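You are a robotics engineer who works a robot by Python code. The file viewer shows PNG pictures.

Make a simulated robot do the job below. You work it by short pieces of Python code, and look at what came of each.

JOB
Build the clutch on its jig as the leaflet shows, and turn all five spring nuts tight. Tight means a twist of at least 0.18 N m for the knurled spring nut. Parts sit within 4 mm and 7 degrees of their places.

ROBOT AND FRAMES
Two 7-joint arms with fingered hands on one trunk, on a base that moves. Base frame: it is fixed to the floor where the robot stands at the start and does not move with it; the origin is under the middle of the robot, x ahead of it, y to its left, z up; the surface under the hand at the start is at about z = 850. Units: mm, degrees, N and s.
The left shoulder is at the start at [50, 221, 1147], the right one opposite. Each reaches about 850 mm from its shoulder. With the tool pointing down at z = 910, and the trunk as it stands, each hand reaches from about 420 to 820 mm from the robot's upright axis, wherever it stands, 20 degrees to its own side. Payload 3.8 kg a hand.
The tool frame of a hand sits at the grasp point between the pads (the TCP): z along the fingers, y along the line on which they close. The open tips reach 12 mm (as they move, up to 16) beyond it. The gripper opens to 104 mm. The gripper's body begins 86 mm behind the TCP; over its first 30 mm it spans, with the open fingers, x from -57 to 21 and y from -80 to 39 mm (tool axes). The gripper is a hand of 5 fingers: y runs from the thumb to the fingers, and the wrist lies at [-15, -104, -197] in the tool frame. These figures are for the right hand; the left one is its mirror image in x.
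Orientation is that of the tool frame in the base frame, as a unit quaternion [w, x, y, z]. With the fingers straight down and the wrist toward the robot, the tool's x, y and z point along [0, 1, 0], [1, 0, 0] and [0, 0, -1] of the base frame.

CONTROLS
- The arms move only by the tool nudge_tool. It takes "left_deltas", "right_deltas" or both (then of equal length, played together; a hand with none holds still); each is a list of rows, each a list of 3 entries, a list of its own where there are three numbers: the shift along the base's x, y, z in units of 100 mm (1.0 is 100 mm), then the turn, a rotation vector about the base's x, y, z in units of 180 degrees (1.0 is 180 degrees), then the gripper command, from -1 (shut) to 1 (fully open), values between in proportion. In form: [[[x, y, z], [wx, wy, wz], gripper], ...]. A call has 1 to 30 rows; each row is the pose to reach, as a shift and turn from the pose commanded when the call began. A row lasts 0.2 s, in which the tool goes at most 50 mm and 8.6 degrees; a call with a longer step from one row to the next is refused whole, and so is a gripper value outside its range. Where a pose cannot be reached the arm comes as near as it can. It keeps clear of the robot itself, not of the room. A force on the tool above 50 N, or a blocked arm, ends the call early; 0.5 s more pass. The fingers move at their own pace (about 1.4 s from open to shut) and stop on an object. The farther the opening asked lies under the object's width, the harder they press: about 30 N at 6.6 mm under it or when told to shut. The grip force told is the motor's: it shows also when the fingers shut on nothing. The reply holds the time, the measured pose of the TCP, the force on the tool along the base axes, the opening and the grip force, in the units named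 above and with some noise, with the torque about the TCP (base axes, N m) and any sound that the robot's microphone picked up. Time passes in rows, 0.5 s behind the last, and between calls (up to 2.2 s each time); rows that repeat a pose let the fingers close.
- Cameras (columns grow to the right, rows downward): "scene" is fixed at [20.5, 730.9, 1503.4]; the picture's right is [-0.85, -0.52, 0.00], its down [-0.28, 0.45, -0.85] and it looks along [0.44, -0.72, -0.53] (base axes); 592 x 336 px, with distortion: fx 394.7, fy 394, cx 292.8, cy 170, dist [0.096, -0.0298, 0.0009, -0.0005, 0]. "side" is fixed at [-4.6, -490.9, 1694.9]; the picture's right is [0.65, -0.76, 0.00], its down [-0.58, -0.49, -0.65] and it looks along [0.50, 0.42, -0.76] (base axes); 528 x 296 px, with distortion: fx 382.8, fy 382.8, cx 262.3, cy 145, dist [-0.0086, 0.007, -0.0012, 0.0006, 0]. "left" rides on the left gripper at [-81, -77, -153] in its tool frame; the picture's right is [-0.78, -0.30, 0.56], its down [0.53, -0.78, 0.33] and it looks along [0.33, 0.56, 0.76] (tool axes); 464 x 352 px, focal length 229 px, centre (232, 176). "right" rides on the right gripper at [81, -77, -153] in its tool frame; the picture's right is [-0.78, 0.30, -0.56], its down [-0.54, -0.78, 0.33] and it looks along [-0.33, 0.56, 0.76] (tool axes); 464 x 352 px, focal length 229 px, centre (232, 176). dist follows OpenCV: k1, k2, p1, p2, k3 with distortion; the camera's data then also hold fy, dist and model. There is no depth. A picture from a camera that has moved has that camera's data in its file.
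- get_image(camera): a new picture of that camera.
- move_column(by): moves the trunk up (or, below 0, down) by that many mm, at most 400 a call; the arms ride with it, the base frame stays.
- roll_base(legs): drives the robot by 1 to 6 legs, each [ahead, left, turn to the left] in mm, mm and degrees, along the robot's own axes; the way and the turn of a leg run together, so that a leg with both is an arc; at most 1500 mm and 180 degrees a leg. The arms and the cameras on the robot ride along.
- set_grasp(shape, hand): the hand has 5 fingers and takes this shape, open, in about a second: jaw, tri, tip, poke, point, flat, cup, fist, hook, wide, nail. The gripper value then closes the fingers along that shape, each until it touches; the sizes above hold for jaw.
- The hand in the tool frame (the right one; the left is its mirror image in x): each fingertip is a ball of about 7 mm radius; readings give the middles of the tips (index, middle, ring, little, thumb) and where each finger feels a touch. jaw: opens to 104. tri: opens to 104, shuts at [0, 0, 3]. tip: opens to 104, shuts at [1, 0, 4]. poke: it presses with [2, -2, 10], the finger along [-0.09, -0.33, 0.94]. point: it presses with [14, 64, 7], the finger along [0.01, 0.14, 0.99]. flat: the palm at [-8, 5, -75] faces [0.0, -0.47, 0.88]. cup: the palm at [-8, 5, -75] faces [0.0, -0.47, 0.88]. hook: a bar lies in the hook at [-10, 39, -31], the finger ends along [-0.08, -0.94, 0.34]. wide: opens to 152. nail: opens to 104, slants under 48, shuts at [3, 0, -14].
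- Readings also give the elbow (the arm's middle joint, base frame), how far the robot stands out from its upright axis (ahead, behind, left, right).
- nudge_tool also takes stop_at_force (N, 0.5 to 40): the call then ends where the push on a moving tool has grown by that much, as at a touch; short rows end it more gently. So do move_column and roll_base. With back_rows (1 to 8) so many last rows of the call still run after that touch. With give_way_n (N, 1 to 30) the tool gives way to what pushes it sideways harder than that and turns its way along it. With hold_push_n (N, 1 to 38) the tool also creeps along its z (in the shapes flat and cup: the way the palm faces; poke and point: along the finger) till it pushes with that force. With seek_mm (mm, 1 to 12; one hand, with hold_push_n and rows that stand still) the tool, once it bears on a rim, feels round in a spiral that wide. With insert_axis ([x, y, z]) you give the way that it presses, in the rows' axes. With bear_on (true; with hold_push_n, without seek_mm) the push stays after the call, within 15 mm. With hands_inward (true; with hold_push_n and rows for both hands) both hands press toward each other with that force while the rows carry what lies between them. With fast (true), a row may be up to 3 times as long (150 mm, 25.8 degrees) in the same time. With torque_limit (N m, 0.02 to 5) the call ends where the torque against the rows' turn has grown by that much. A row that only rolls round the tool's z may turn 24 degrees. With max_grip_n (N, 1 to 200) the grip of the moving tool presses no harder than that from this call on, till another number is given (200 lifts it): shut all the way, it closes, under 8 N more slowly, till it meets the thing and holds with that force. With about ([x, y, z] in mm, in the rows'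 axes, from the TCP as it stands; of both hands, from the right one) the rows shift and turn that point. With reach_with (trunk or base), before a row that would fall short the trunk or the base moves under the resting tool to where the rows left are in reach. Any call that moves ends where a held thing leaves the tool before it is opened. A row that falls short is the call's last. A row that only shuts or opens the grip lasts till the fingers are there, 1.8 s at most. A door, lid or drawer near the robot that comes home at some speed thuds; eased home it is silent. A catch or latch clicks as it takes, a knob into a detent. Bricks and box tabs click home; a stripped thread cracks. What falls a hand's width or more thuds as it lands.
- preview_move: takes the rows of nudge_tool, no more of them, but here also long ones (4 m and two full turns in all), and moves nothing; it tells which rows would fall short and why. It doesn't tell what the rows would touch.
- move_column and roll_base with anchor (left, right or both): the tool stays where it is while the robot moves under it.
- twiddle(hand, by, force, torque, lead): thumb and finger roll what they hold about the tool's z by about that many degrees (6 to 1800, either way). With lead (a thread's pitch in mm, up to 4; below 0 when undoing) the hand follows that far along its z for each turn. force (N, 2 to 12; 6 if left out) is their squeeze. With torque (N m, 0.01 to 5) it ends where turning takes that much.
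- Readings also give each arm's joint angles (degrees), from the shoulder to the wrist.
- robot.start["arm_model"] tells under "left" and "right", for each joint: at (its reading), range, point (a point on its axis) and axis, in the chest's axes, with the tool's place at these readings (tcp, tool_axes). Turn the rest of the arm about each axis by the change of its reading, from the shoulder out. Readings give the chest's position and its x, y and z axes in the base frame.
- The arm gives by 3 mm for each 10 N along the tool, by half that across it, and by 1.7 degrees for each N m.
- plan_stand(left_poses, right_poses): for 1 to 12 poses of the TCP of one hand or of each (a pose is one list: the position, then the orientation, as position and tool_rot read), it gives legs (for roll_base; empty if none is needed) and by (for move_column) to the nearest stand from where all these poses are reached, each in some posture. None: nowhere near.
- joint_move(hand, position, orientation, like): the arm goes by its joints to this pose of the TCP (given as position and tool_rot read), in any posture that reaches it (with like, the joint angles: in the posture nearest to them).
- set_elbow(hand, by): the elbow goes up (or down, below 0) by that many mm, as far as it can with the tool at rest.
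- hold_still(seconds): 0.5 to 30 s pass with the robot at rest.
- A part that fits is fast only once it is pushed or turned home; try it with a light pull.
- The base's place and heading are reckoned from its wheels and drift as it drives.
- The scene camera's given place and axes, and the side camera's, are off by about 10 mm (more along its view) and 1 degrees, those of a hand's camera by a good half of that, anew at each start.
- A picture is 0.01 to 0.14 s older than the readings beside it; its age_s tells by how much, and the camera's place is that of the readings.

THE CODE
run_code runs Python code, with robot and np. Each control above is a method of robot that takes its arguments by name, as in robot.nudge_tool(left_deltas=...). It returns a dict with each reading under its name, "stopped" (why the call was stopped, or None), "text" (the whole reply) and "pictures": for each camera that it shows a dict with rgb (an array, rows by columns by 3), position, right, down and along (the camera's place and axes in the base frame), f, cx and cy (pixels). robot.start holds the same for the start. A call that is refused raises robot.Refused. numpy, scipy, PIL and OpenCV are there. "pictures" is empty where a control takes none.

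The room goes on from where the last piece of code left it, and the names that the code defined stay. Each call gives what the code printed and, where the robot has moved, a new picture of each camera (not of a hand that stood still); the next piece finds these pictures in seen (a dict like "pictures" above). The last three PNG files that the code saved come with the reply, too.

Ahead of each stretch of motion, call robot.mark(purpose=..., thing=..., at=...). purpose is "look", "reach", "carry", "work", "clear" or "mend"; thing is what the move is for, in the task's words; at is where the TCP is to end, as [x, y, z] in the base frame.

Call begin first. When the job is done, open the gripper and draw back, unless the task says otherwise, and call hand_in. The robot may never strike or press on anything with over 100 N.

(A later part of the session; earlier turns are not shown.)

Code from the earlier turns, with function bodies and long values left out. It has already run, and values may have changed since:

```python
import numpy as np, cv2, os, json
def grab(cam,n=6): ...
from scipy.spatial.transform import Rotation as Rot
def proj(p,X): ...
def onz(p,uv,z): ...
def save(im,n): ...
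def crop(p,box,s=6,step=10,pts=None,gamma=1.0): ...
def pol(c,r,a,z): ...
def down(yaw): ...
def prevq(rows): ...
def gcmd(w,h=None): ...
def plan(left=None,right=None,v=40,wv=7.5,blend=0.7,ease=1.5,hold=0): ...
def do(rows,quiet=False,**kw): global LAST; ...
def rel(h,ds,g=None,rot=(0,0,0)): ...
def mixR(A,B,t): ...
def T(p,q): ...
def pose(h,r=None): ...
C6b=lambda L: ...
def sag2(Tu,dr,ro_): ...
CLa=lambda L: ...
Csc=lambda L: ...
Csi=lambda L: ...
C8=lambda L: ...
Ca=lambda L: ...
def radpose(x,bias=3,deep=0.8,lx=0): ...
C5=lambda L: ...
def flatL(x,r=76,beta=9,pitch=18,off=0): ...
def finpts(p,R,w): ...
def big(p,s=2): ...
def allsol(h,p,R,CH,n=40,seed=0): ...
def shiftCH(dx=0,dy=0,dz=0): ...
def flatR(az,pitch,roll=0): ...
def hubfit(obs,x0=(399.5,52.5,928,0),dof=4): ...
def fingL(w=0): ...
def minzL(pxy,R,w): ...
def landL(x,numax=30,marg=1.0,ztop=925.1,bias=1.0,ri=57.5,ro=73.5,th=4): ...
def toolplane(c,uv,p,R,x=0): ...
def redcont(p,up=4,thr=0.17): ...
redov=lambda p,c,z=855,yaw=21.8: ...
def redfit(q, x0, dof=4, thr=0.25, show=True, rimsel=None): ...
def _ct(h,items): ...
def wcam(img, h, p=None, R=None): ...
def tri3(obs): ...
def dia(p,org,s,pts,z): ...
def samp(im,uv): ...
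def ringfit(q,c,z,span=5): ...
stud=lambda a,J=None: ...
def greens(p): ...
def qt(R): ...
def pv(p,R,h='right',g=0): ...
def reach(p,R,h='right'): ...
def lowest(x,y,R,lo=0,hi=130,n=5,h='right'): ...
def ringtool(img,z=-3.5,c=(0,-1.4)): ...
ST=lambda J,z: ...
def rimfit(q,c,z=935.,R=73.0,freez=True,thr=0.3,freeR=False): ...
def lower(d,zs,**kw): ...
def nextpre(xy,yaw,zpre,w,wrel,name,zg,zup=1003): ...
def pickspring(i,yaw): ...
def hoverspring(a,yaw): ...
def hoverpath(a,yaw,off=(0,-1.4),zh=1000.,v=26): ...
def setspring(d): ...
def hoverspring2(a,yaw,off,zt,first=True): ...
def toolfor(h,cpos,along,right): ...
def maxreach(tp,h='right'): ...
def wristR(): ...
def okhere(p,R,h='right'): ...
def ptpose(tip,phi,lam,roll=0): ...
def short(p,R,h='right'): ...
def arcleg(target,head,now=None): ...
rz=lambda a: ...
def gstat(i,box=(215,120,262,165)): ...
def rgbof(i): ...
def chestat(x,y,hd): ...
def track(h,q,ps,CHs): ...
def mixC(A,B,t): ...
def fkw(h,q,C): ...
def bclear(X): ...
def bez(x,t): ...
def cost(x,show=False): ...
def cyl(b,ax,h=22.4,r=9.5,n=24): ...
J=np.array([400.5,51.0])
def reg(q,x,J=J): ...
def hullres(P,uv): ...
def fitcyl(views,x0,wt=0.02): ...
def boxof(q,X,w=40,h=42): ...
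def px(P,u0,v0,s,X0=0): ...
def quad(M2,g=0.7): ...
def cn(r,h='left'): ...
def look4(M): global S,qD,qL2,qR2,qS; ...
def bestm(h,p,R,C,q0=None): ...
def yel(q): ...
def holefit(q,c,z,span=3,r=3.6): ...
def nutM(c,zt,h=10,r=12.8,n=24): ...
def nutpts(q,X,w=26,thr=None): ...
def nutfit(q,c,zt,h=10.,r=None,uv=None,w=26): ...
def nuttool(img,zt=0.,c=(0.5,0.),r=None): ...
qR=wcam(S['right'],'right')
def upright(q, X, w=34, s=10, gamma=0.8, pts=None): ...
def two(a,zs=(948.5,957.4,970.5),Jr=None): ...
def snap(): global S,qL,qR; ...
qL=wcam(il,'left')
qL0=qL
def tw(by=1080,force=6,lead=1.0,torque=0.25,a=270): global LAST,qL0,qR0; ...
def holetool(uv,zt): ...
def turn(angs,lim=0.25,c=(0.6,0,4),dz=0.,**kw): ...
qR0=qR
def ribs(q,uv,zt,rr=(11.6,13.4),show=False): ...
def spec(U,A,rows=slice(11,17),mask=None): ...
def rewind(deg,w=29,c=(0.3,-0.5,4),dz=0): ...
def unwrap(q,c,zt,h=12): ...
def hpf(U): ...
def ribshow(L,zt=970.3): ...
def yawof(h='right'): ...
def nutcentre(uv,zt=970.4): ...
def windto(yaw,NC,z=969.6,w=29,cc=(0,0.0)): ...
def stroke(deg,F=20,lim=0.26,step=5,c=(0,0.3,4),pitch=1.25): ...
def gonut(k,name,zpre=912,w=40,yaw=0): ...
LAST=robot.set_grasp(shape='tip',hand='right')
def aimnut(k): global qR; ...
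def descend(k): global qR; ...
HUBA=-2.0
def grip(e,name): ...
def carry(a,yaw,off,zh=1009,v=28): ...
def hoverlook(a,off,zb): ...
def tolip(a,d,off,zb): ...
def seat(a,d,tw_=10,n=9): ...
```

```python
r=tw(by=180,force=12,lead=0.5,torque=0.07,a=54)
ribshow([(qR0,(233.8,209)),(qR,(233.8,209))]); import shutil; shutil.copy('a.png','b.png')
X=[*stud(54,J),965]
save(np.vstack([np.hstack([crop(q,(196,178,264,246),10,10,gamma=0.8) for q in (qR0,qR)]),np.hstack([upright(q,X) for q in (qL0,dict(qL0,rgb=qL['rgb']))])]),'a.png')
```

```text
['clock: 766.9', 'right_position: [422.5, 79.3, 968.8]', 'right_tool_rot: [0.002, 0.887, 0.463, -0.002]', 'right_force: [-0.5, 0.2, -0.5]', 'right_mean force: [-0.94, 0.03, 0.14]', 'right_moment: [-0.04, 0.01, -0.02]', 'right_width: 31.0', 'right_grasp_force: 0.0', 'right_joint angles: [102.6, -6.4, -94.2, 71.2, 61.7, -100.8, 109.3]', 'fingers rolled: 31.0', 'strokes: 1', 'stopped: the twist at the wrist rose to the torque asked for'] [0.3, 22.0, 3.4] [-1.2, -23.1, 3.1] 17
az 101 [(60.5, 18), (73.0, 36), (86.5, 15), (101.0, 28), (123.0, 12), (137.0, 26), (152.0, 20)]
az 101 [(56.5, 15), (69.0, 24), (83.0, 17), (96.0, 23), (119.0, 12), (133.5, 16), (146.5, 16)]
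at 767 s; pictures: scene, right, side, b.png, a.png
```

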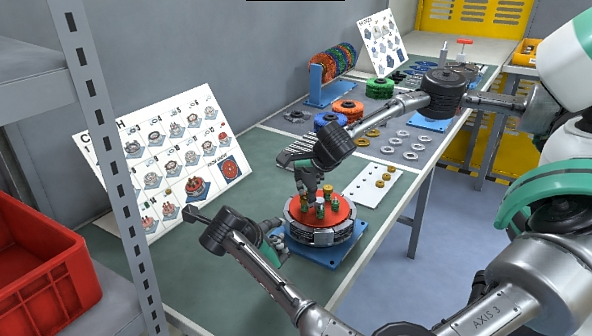

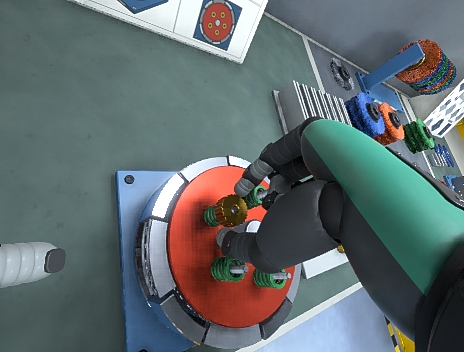

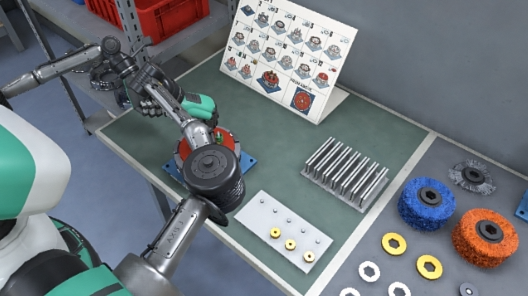

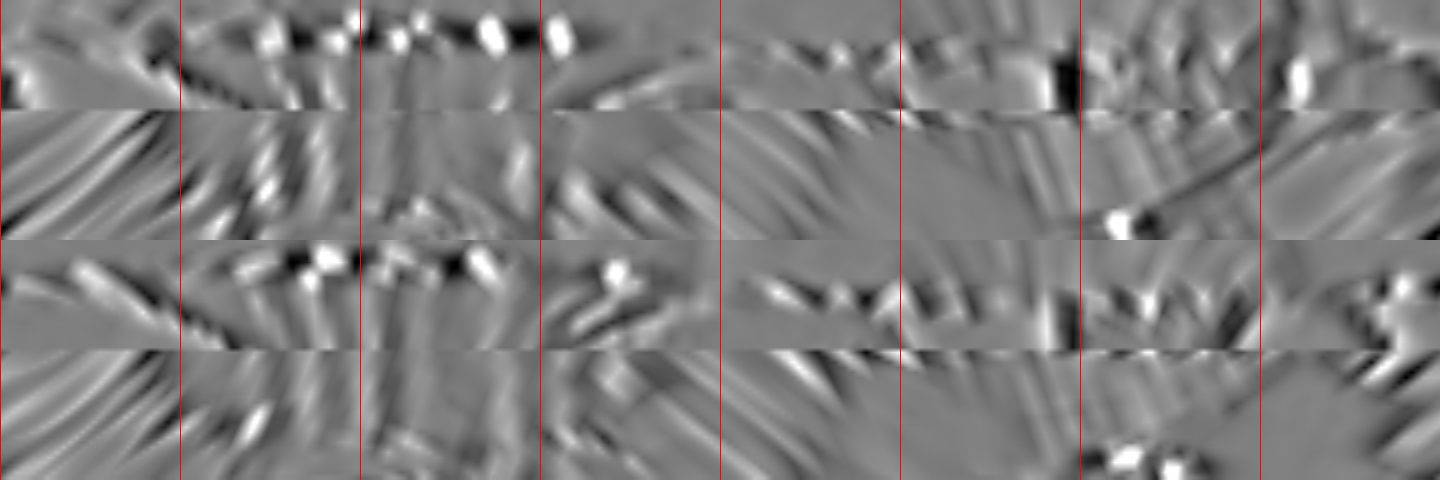

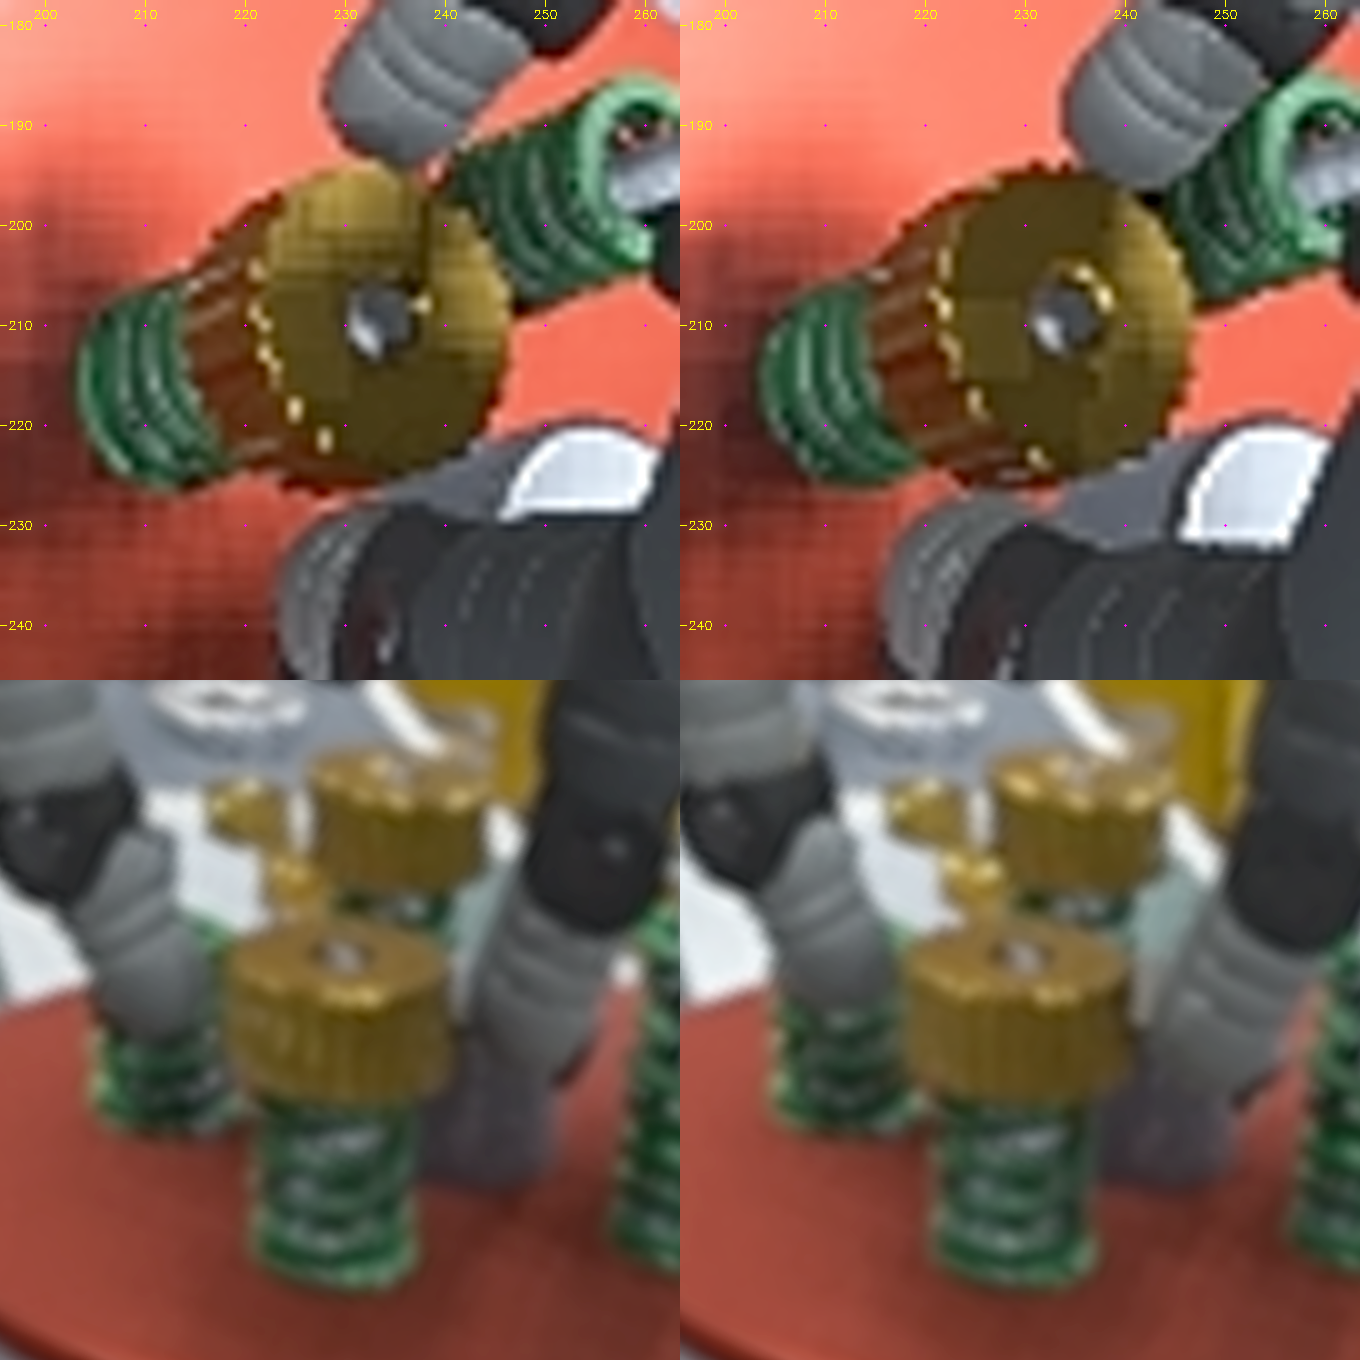

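```python
e=holetool((233.9,208.7),-2.3); print(e); pr,Rr=pose('right')
def recentre(e,dyaw,dz=0,w=28,cc=(0.3,-0.3)):
    # shift so that the nut, now at e in the tool frame, ends at cc, and turn by dyaw
    pr,Rr=pose('right'); R2=Rot.from_euler('z',dyaw,degrees=True).as_matrix()@Rr; d=Rr[:2,:2]@e-R2[:2,:2]@np.array(cc); n=max(2,int(np.ceil(abs(dyaw)/10)))
    rows=[[[d[0]*t/100,d[1]*t/100,dz*t/100],[0,0,dyaw*t/180],gcmd(w,'right')] for t in list(np.arange(1,n+1)/n)+[1]]
    r=do({'right_deltas':rows},max_grip_n=200); snap(); return r
robot.mark(purpose='work',thing='second spring nut',at=pr.tolist())
r=recentre(e,16,dz=-0.5); print(r['right_fingertips'][0],r['right_fingertips'][4]); two(54)
```

```text
[ 1.37 -1.25]
t 767.9 stopped: None
  right [422.3  81.2 969.9] z [ 0.01 -0.   -1.  ] y [ 0.95 -0.32  0.01] F [0.4, 0.1, 0.5] M [-0.02, 0.01, -0.01] w 28.0 gf 0.0 q [103   0 -94  80  59 -93  99]
  > right joints allow a turn about the tool's z of: [50.0, -150.0]
[0.1, 21.3, 3.0] [-0.3, -22.1, 2.9]
at 768 s; pictures: scene, right, side, a.png
```

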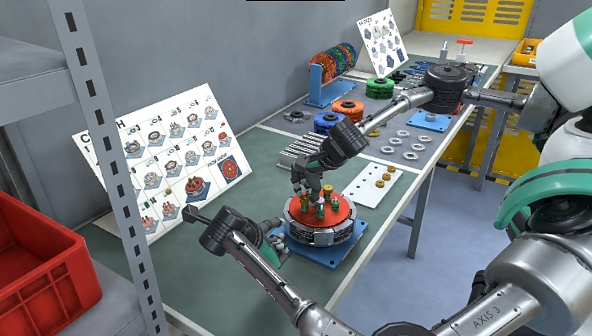

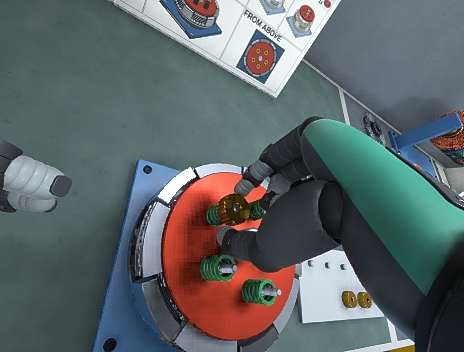

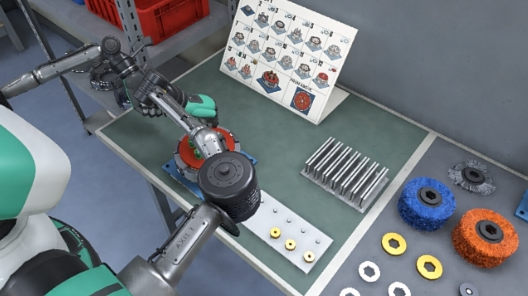

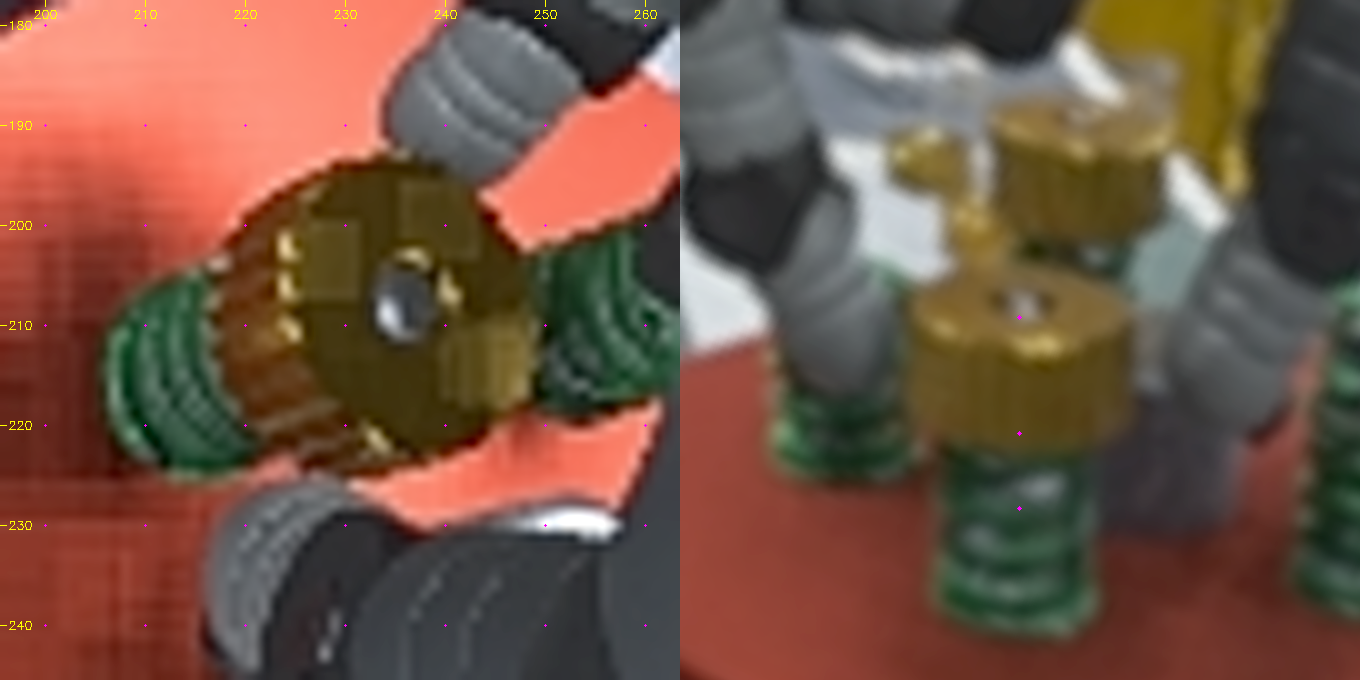

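```python
print(holetool((236.6,207.2),-2.8))
def twist(deg=28,F=24,lim=0.22,step=4,still=5,c=(0.3,0,4)):
    pr,Rr=pose('right'); A=[0]*still+list(np.arange(step,deg+.1,step)); t0=LAST['clock']
    rows={'right_deltas':[[[0,0,0],[0,0,-float(a)/180],-1] for a in A]}
    y0=yawof(); r=do(rows,torque_limit=lim,max_grip_n=F,about=[float(v) for v in Rr@np.array(c)])
    print('yaw',round(y0,1),'->',round(yawof(),1),r['right_fingertips'][:2],r['right_fingertips'][4],round(r['clock']-t0,1))
    r2=do(rel('right',[(0,0,0)]*3,g=28),quiet=True,max_grip_n=200); print('open',r2['right_position'],r2['right_moment']); return r
qA=qR; qLA=qL; r=twist(); snap()
save(np.vstack([np.hstack([crop(q,(196,178,264,246),10,10,gamma=0.8) for q in (qA,qR)]),np.hstack([upright(q,[*stud(54,J),955]) for q in (qLA,dict(qLA,rgb=qL['rgb']))])]),'a.png')
```

```text
[-0.18  0.89]
t 771.6 stopped: None
  right [421.6  79.7 970. ] z [ 0.   -0.01 -1.  ] y [ 0.68 -0.73  0.01] F [-1.8, -2.3, -0.2] M [0.01, 0.02, 0.15] w 18.0 gf 24.5 q [ 102  -12  -94   63   63 -107  116]
  > right_touch: [[-0.3, 12.6, 2.5], -, -, -, [-0.6, -11.9, 3.6]]
  > right joints allow a turn about the tool's z of: [20.0, -180.0]
yaw -19.0 -> -47.1 [[-0.6, 15.4, 4.3], [-8.3, -1.9, -58.7]] [-1.7, -17.0, 3.0] 3.7
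open [422.2, 79.4, 969.4] [0.0, 0.02, 0.01]
at 773 s; pictures: scene, right, side, a.png
```

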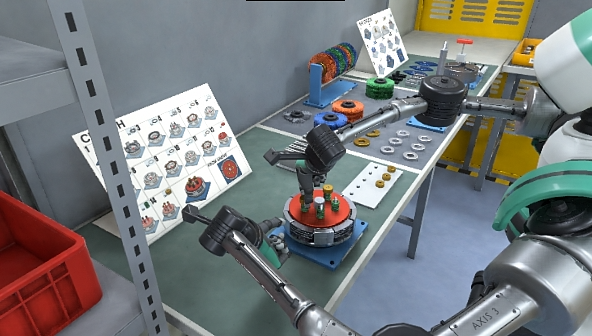

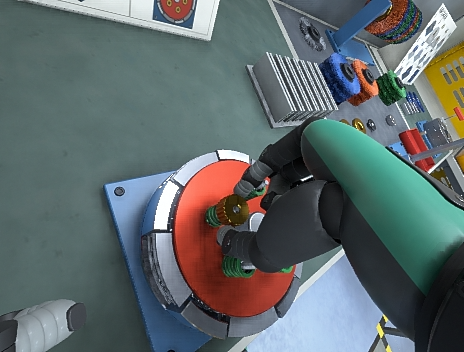

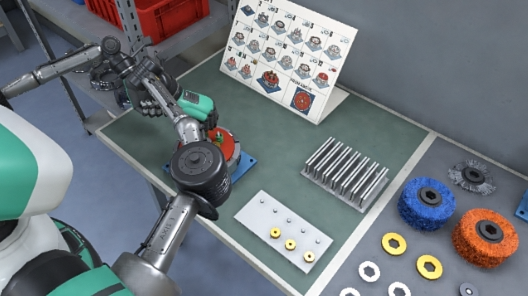

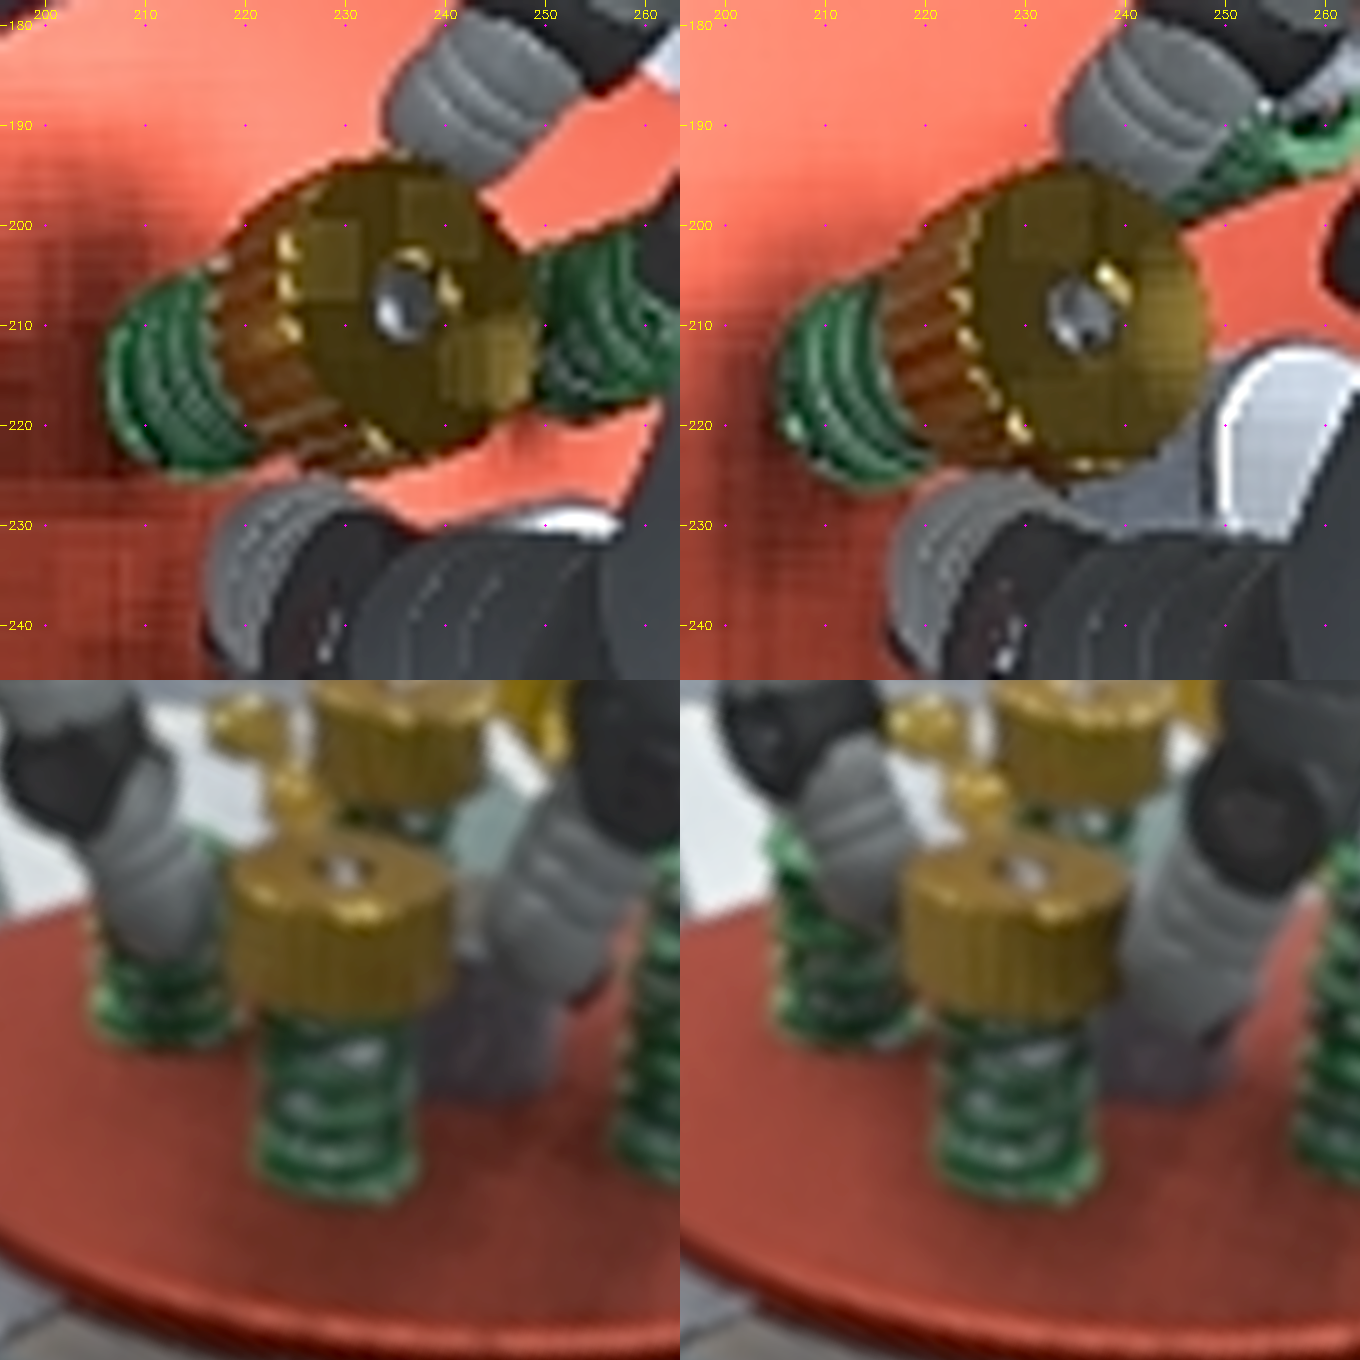

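```python
ribshow([(qA,(236.5,207.3)),(qR,(235.6,208.7))],zt=971.5)
def springunwrap(q,c,z0=936,z1=957):
    A=np.arange(0,360,1.); g=q['rgb'][...,1].astype(float)
    return np.array([samp(g,proj(q,pol(c,9.3,A,z))) for z in np.arange(z1,z0,-0.25)])
out=[]
for q,uv in ((qA,(236.5,207.3)),(qR,(235.6,208.7))):
    c=np.ravel(onz(q,[uv],971.5))[:2]; out.append(cv2.resize(np.clip(1.4*springunwrap(q,c),0,255).astype(np.uint8),None,fx=4,fy=3))
save(np.dstack([np.vstack(out)]*3),'b.png')
save(np.hstack([upright(q,[*stud(54,J),952],w=22,s=16) for q in (qLA,dict(qLA,rgb=qL['rgb']))]),'c.png')
```

```text
az 118 [(71.0, 21), (85.5, 31), (99.0, 21), (122.0, 10), (135.5, 16), (150.0, 28), (165.0, 25)]
az 89 [(69.0, 17), (83.0, 21), (97.5, 18), (122.0, 11)]
at 773 s; pictures: a.png, b.png, c.png
```

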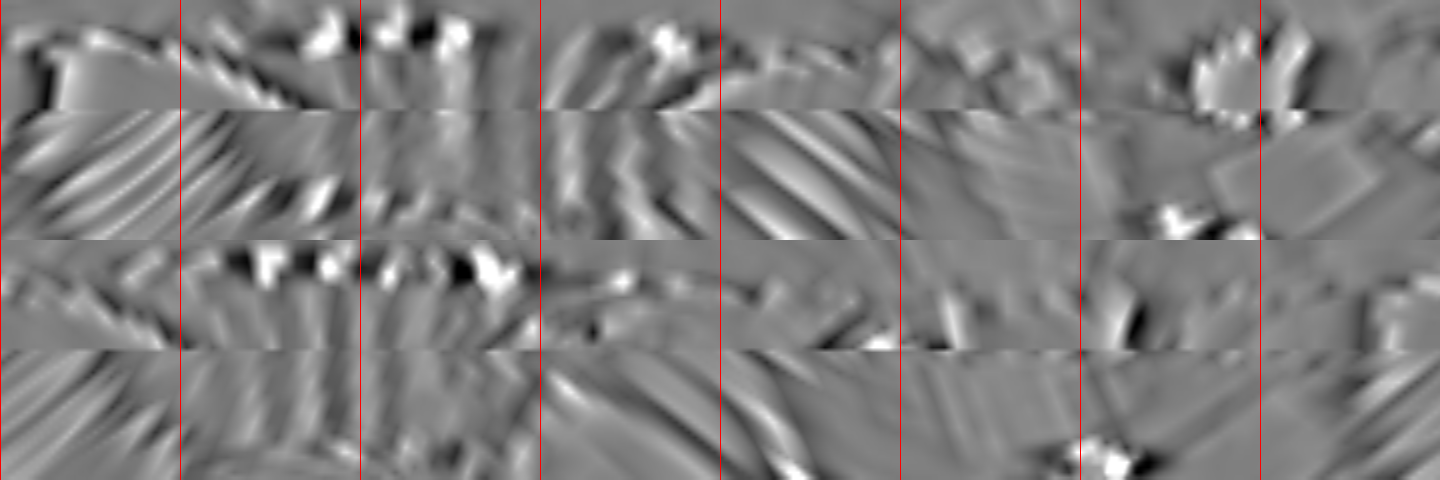

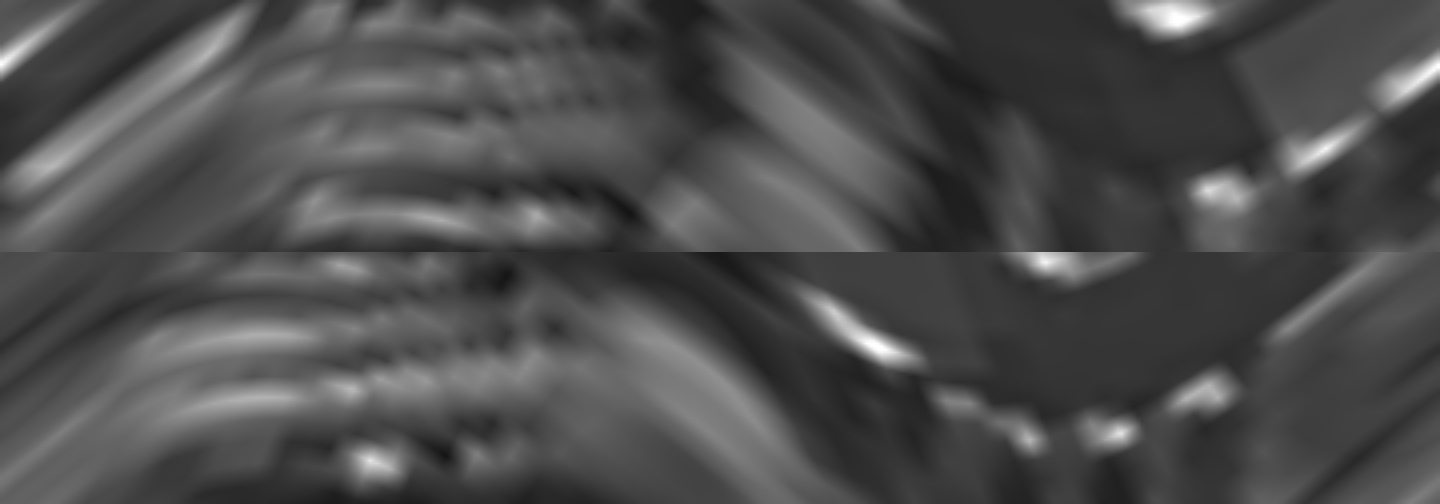

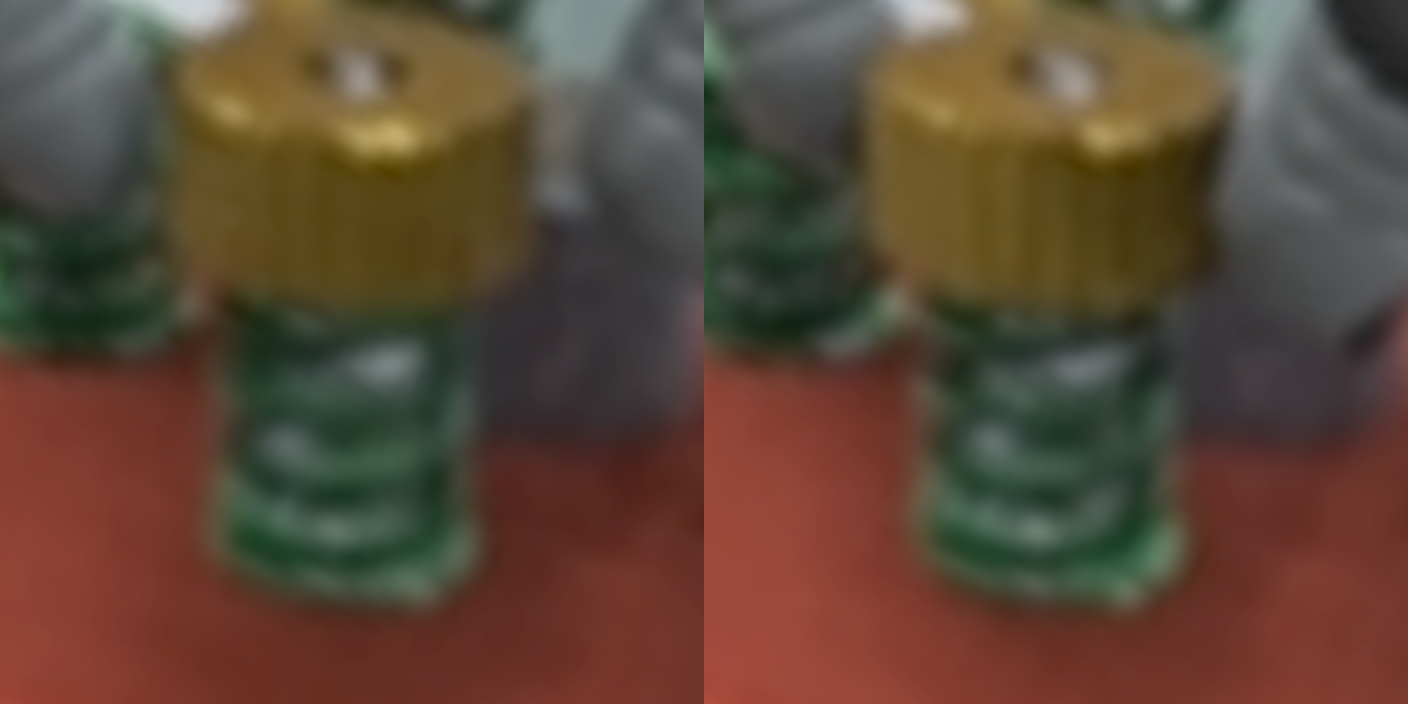

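```python
e=holetool((235.6,208.7),-2.8); print(e)
r=recentre(e,22,dz=-0.5,cc=(-0.5,-0.2)); two(54); shutil.copy('a.png','b.png')
qA=qR; qLA=qL; r=twist(deg=21,F=30,lim=0.22,step=7,still=6,c=(-0.3,0,4)); snap()
save(np.vstack([np.hstack([crop(q,(196,178,264,246),10,10,gamma=0.8) for q in (qA,qR)]),np.hstack([upright(q,[*stud(54,J),955]) for q in (qLA,dict(qLA,rgb=qL['rgb']))])]),'a.png')
```

```text
[ 0.22 -0.71]
t 774.6 stopped: None
  right [422.1  81.  969.2] z [ 0.01 -0.01 -1.  ] y [ 0.91 -0.42  0.01] F [0.4, 0.2, 0.8] M [-0.01, 0.0, -0.03] w 29.0 gf 0.1 q [104  -3 -95  77  61 -96 103]
  > right joints allow a turn about the tool's z of: [40.0, -150.0]
t 777.0 stopped: None
  right [424.   82.6 968.4] z [ 0.   -0.01 -1.  ] y [ 0.69 -0.72  0.01] F [3.9, 2.4, 0.3] M [-0.03, -0.09, 0.11] w 18.3 gf 29.9 q [ 103  -12  -93   63   63 -106  116]
  > right_touch: [[0.9, 11.5, 3.2], -, -, -, [-4.9, -13.1, 0.3]]
  > right joints allow a turn about the tool's z of: [20.0, -170.0]
yaw -24.8 -> -46.1 [[0.6, 15.2, 2.9], [-9.2, -2.1, -59.6]] [-6.1, -14.7, 0.9] 2.4
open [423.7, 81.2, 969.6] [0.0, -0.01, -0.01]
at 779 s; pictures: scene, side, b.png, a.png
```

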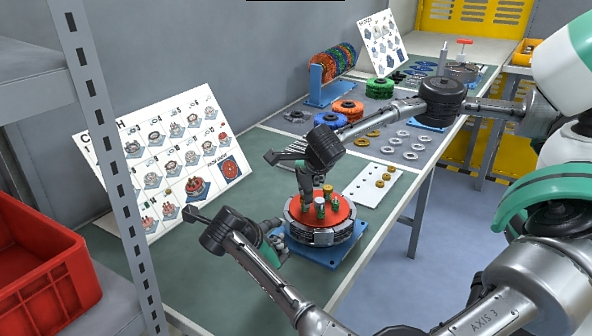

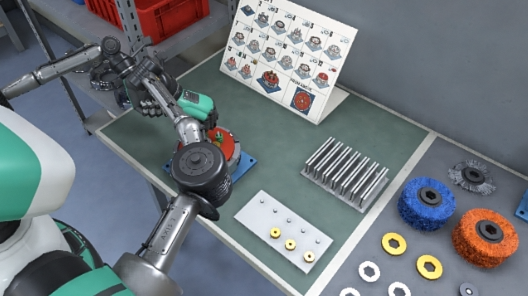

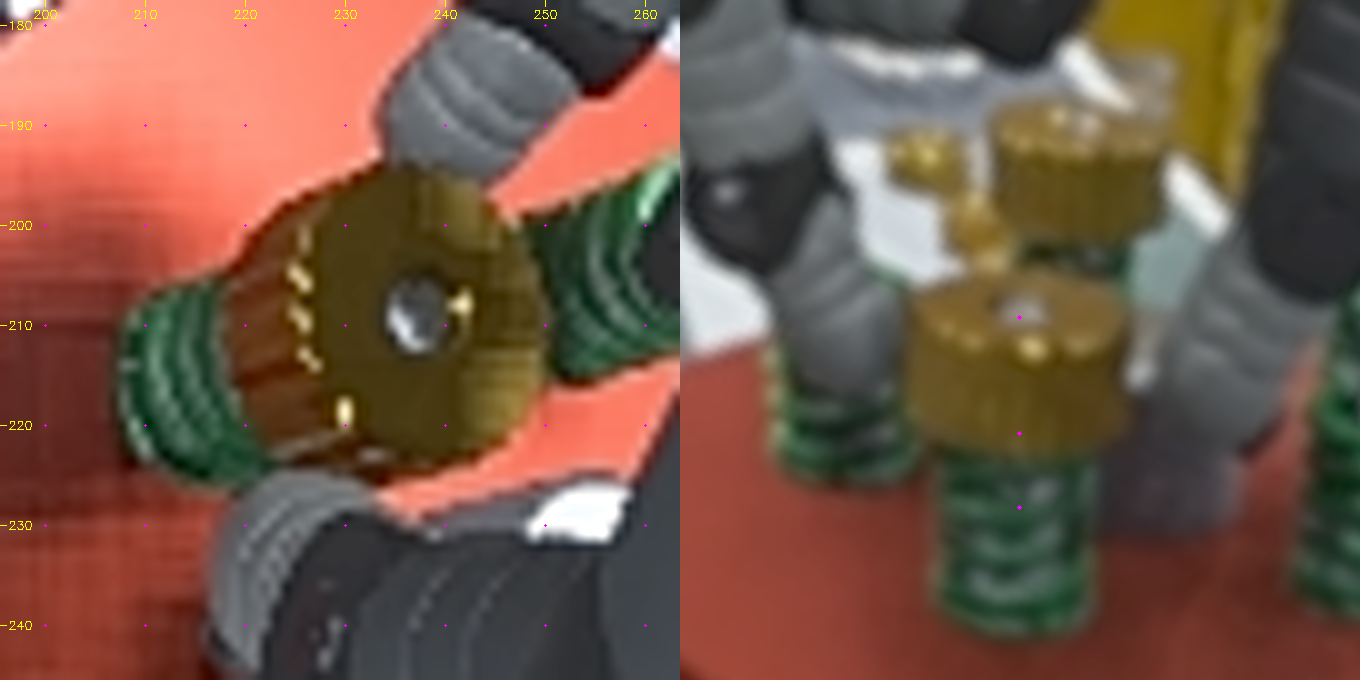

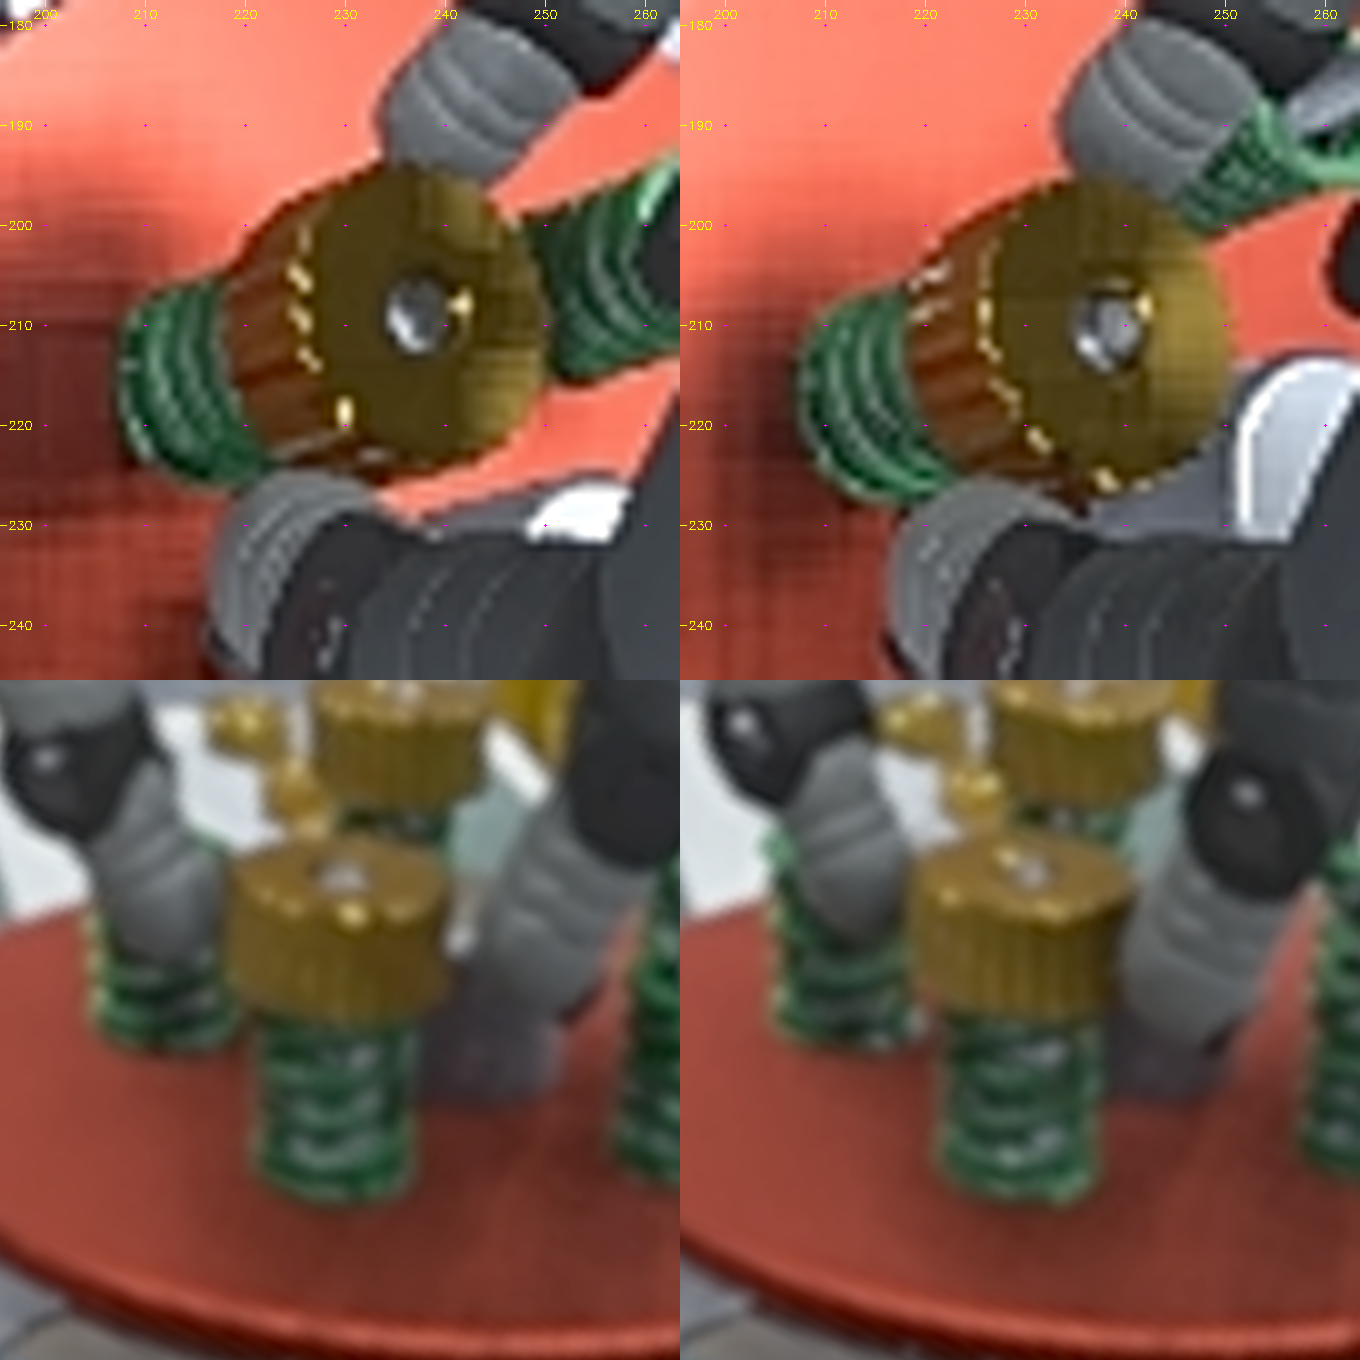

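```python
r=gonut(2,'third spring nut',w=45); c,a=aimnut(2); e=descend(2)
```

```text
t 782.4 stopped: None
  right [ 348.3 -225.9  912.5] z [ 0.  0. -1.] y [1. 0. 0.] F [0.1, 0.1, -0.9] M [0.01, 0.0, 0.0] w 44.5 gf 0.0 q [ 101   71 -102  132   50  -67   71]
  > right joints allow a turn about the tool's z of: [110.0, -220.0]
nut [ 350.15 -227.58   12.05] 117 122
hole [ 350.1  -227.67] 0.78 outline [ 349.85 -227.38   12.39]
t 784.5 stopped: None
  right [ 352.4 -229.6  871.8] z [ 0.  0. -1.] y [ 1. -0.  0.] F [-0.4, -0.9, -0.9] M [-0.01, 0.02, 0.0] w 32.8 gf 0.0 q [ 101   70 -108  131   44  -63   74]
  > right joints allow a turn about the tool's z of: [110.0, -220.0]
[ 352.9  -227.24   12.22] 137 142 in tool [2.35 0.49 6.8 ] [1.0, 23.4, 4.5] [-0.3, -26.1, 2.8]
at 784 s; pictures: scene, right, side, a.png
```

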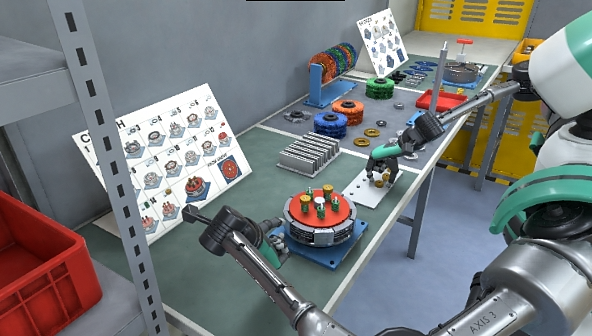

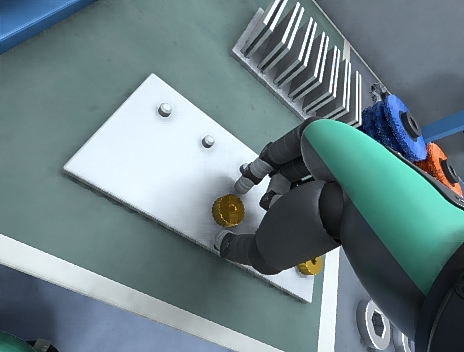

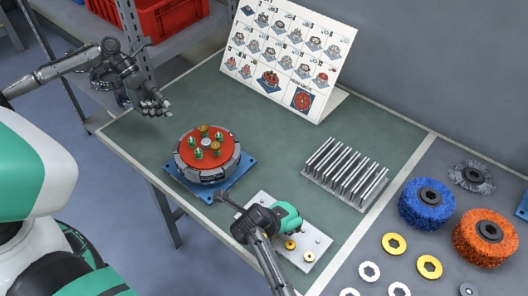

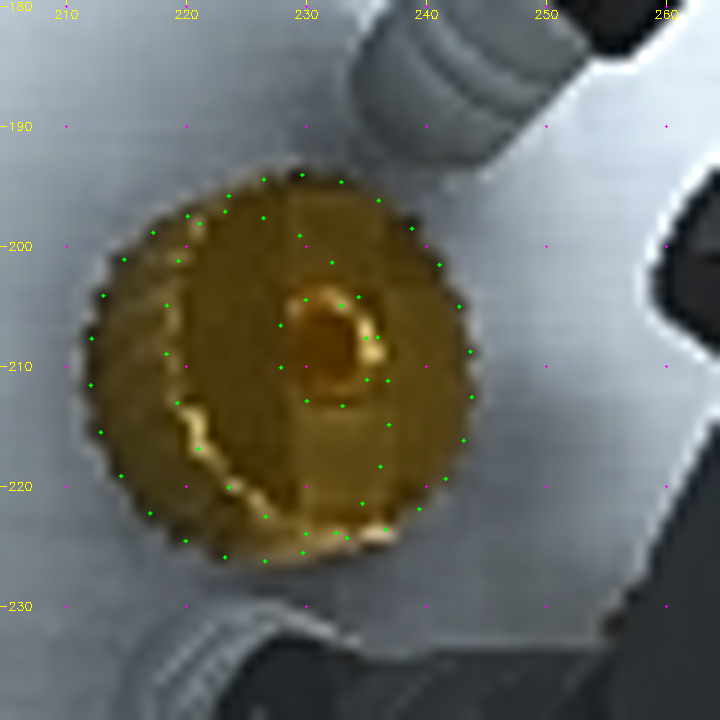

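```python
def grip(e,name,dz=-1.8):
    pr,Rr=pose('right'); d=Rr[:2,:2]@(np.array(e[:2])-[0.6,-0.5])*0.8
    r=do({'right_deltas':[[[d[0]/100,d[1]/100,dz/100],[0,0,0],g] for g in [gcmd(30,'right')]+[-1]*4]},max_grip_n=4); print(r['right_fingertips'][0],r['right_fingertips'][4])
    ok=r['right_touch'][0] is not None and r['right_touch'][4] is not None
    if not ok: return None
    zb=12.3; i0=grab('right'); o0=nuttool(i0,zb-10)[0]
    robot.mark(purpose='carry',thing=name,at=[*map(float,pr[:2]),890])
    r=do(rel('right',[(0,0,z) for z in (2,6,12,18)],g=0)); i1=grab('right'); o=nuttool(i1,zb-10); print(o0,o[:3])
    save(np.hstack([crop(i,(205,180,265,240),12,10,pts=proj(o[3],nutM(o[4][:2],1000-zb+10,r=o[4][2]))) for i in (i0,i1)]),'b.png')
    ok=r['right_touch'][0] is not None and r['right_touch'][4] is not None and np.abs(o[0][:2]-o0[:2]).max()<1.2 and abs(o[0][0]-0.8)<2.2
    return (o[0][:2],zb,i1) if ok else None
def carry(a,yaw,off,zh=1009,v=30):
    pr,Rr=pose('right'); Rd=down(yaw); ph=np.array([*(stud(a+HUBA,J)+[0.5,-0.8]-Rd[:2,:2]@off),zh])
    rows=plan(right=[(pr+[2,14,36],mixR(Rr,Rd,0.08),0),([365,-125,975],mixR(Rr,Rd,0.45),0),([(365+ph[0])/2,-55,1012],mixR(Rr,Rd,0.78),0),(ph+[0,-6,5],Rd,0),(ph,Rd,0,10)],v=v,wv=7.5,blend=0.9,ease=2)
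    prevq(rows); robot.mark(purpose='carry',thing='spring nut',at=[*map(float,ph[:2]),973]); return do(rows)
G=grip([1.9,0.8],'third spring nut')
if G:
    off,zb,iheld=G; r=carry(198,100,off); d,Jr=hoverlook(198,off,zb)
```

```text
t 786.3 stopped: None
  right [ 351.6 -228.3  871. ] z [ 0.  0. -1.] y [ 1. -0.  0.] F [-0.8, 0.0, 0.0] M [0.05, 0.01, 0.03] w 20.4 gf 4.2 q [ 101   69 -108  131   44  -63   75]
  > left_mean force: [0.28, 0.03, -0.05]
  > right_mean force: [0.19, 0.18, 0.07]
  > right_touch: [[1.3, 11.7, 3.5], -, -, -, [0.0, -13.4, 3.6]]
  > right joints allow a turn about the tool's z of: [110.0, -220.0]
[0.7, 17.2, 4.1] [-0.1, -18.3, 2.8]
t 787.4 stopped: None
  right [ 353.1 -228.4  889. ] z [ 0.  0. -1.] y [ 1. -0.  0.] F [0.4, 0.3, -0.7] M [0.03, 0.0, 0.06] w 20.5 gf 4.2 q [ 102   70 -106  132   47  -65   73]
  > right_touch: [[0.9, 11.6, 4.3], -, -, -, [0.8, -13.3, 3.3]]
  > right joints allow a turn about the tool's z of: [110.0, -220.0]
[-0.08  1.17 12.31] (array([ 0.17,  1.02, 12.02]), 117, 140)
[17] ['every row is in reach']
t 791.3 stopped: None
  right [ 362.9   39.  1007.5] z [-0. -0. -1.] y [-0.18  0.98 -0.  ] F [-0.1, 0.2, -0.6] M [0.01, 0.0, 0.02] w 20.5 gf 3.8 q [102  23 -86  86 116 -67 -41]
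  > right_touch: [[0.7, 12.2, 4.5], -, -, -, [1.0, -12.6, 3.0]]
  > right joints allow a turn about the tool's z of: [210.0, -80.0]
hub [399.8  50.9] 245 0.23 shift [1.  0.4] tip px [[213.5 217.8]]
at 791 s; pictures: scene, right, side, b.png, a.png
```

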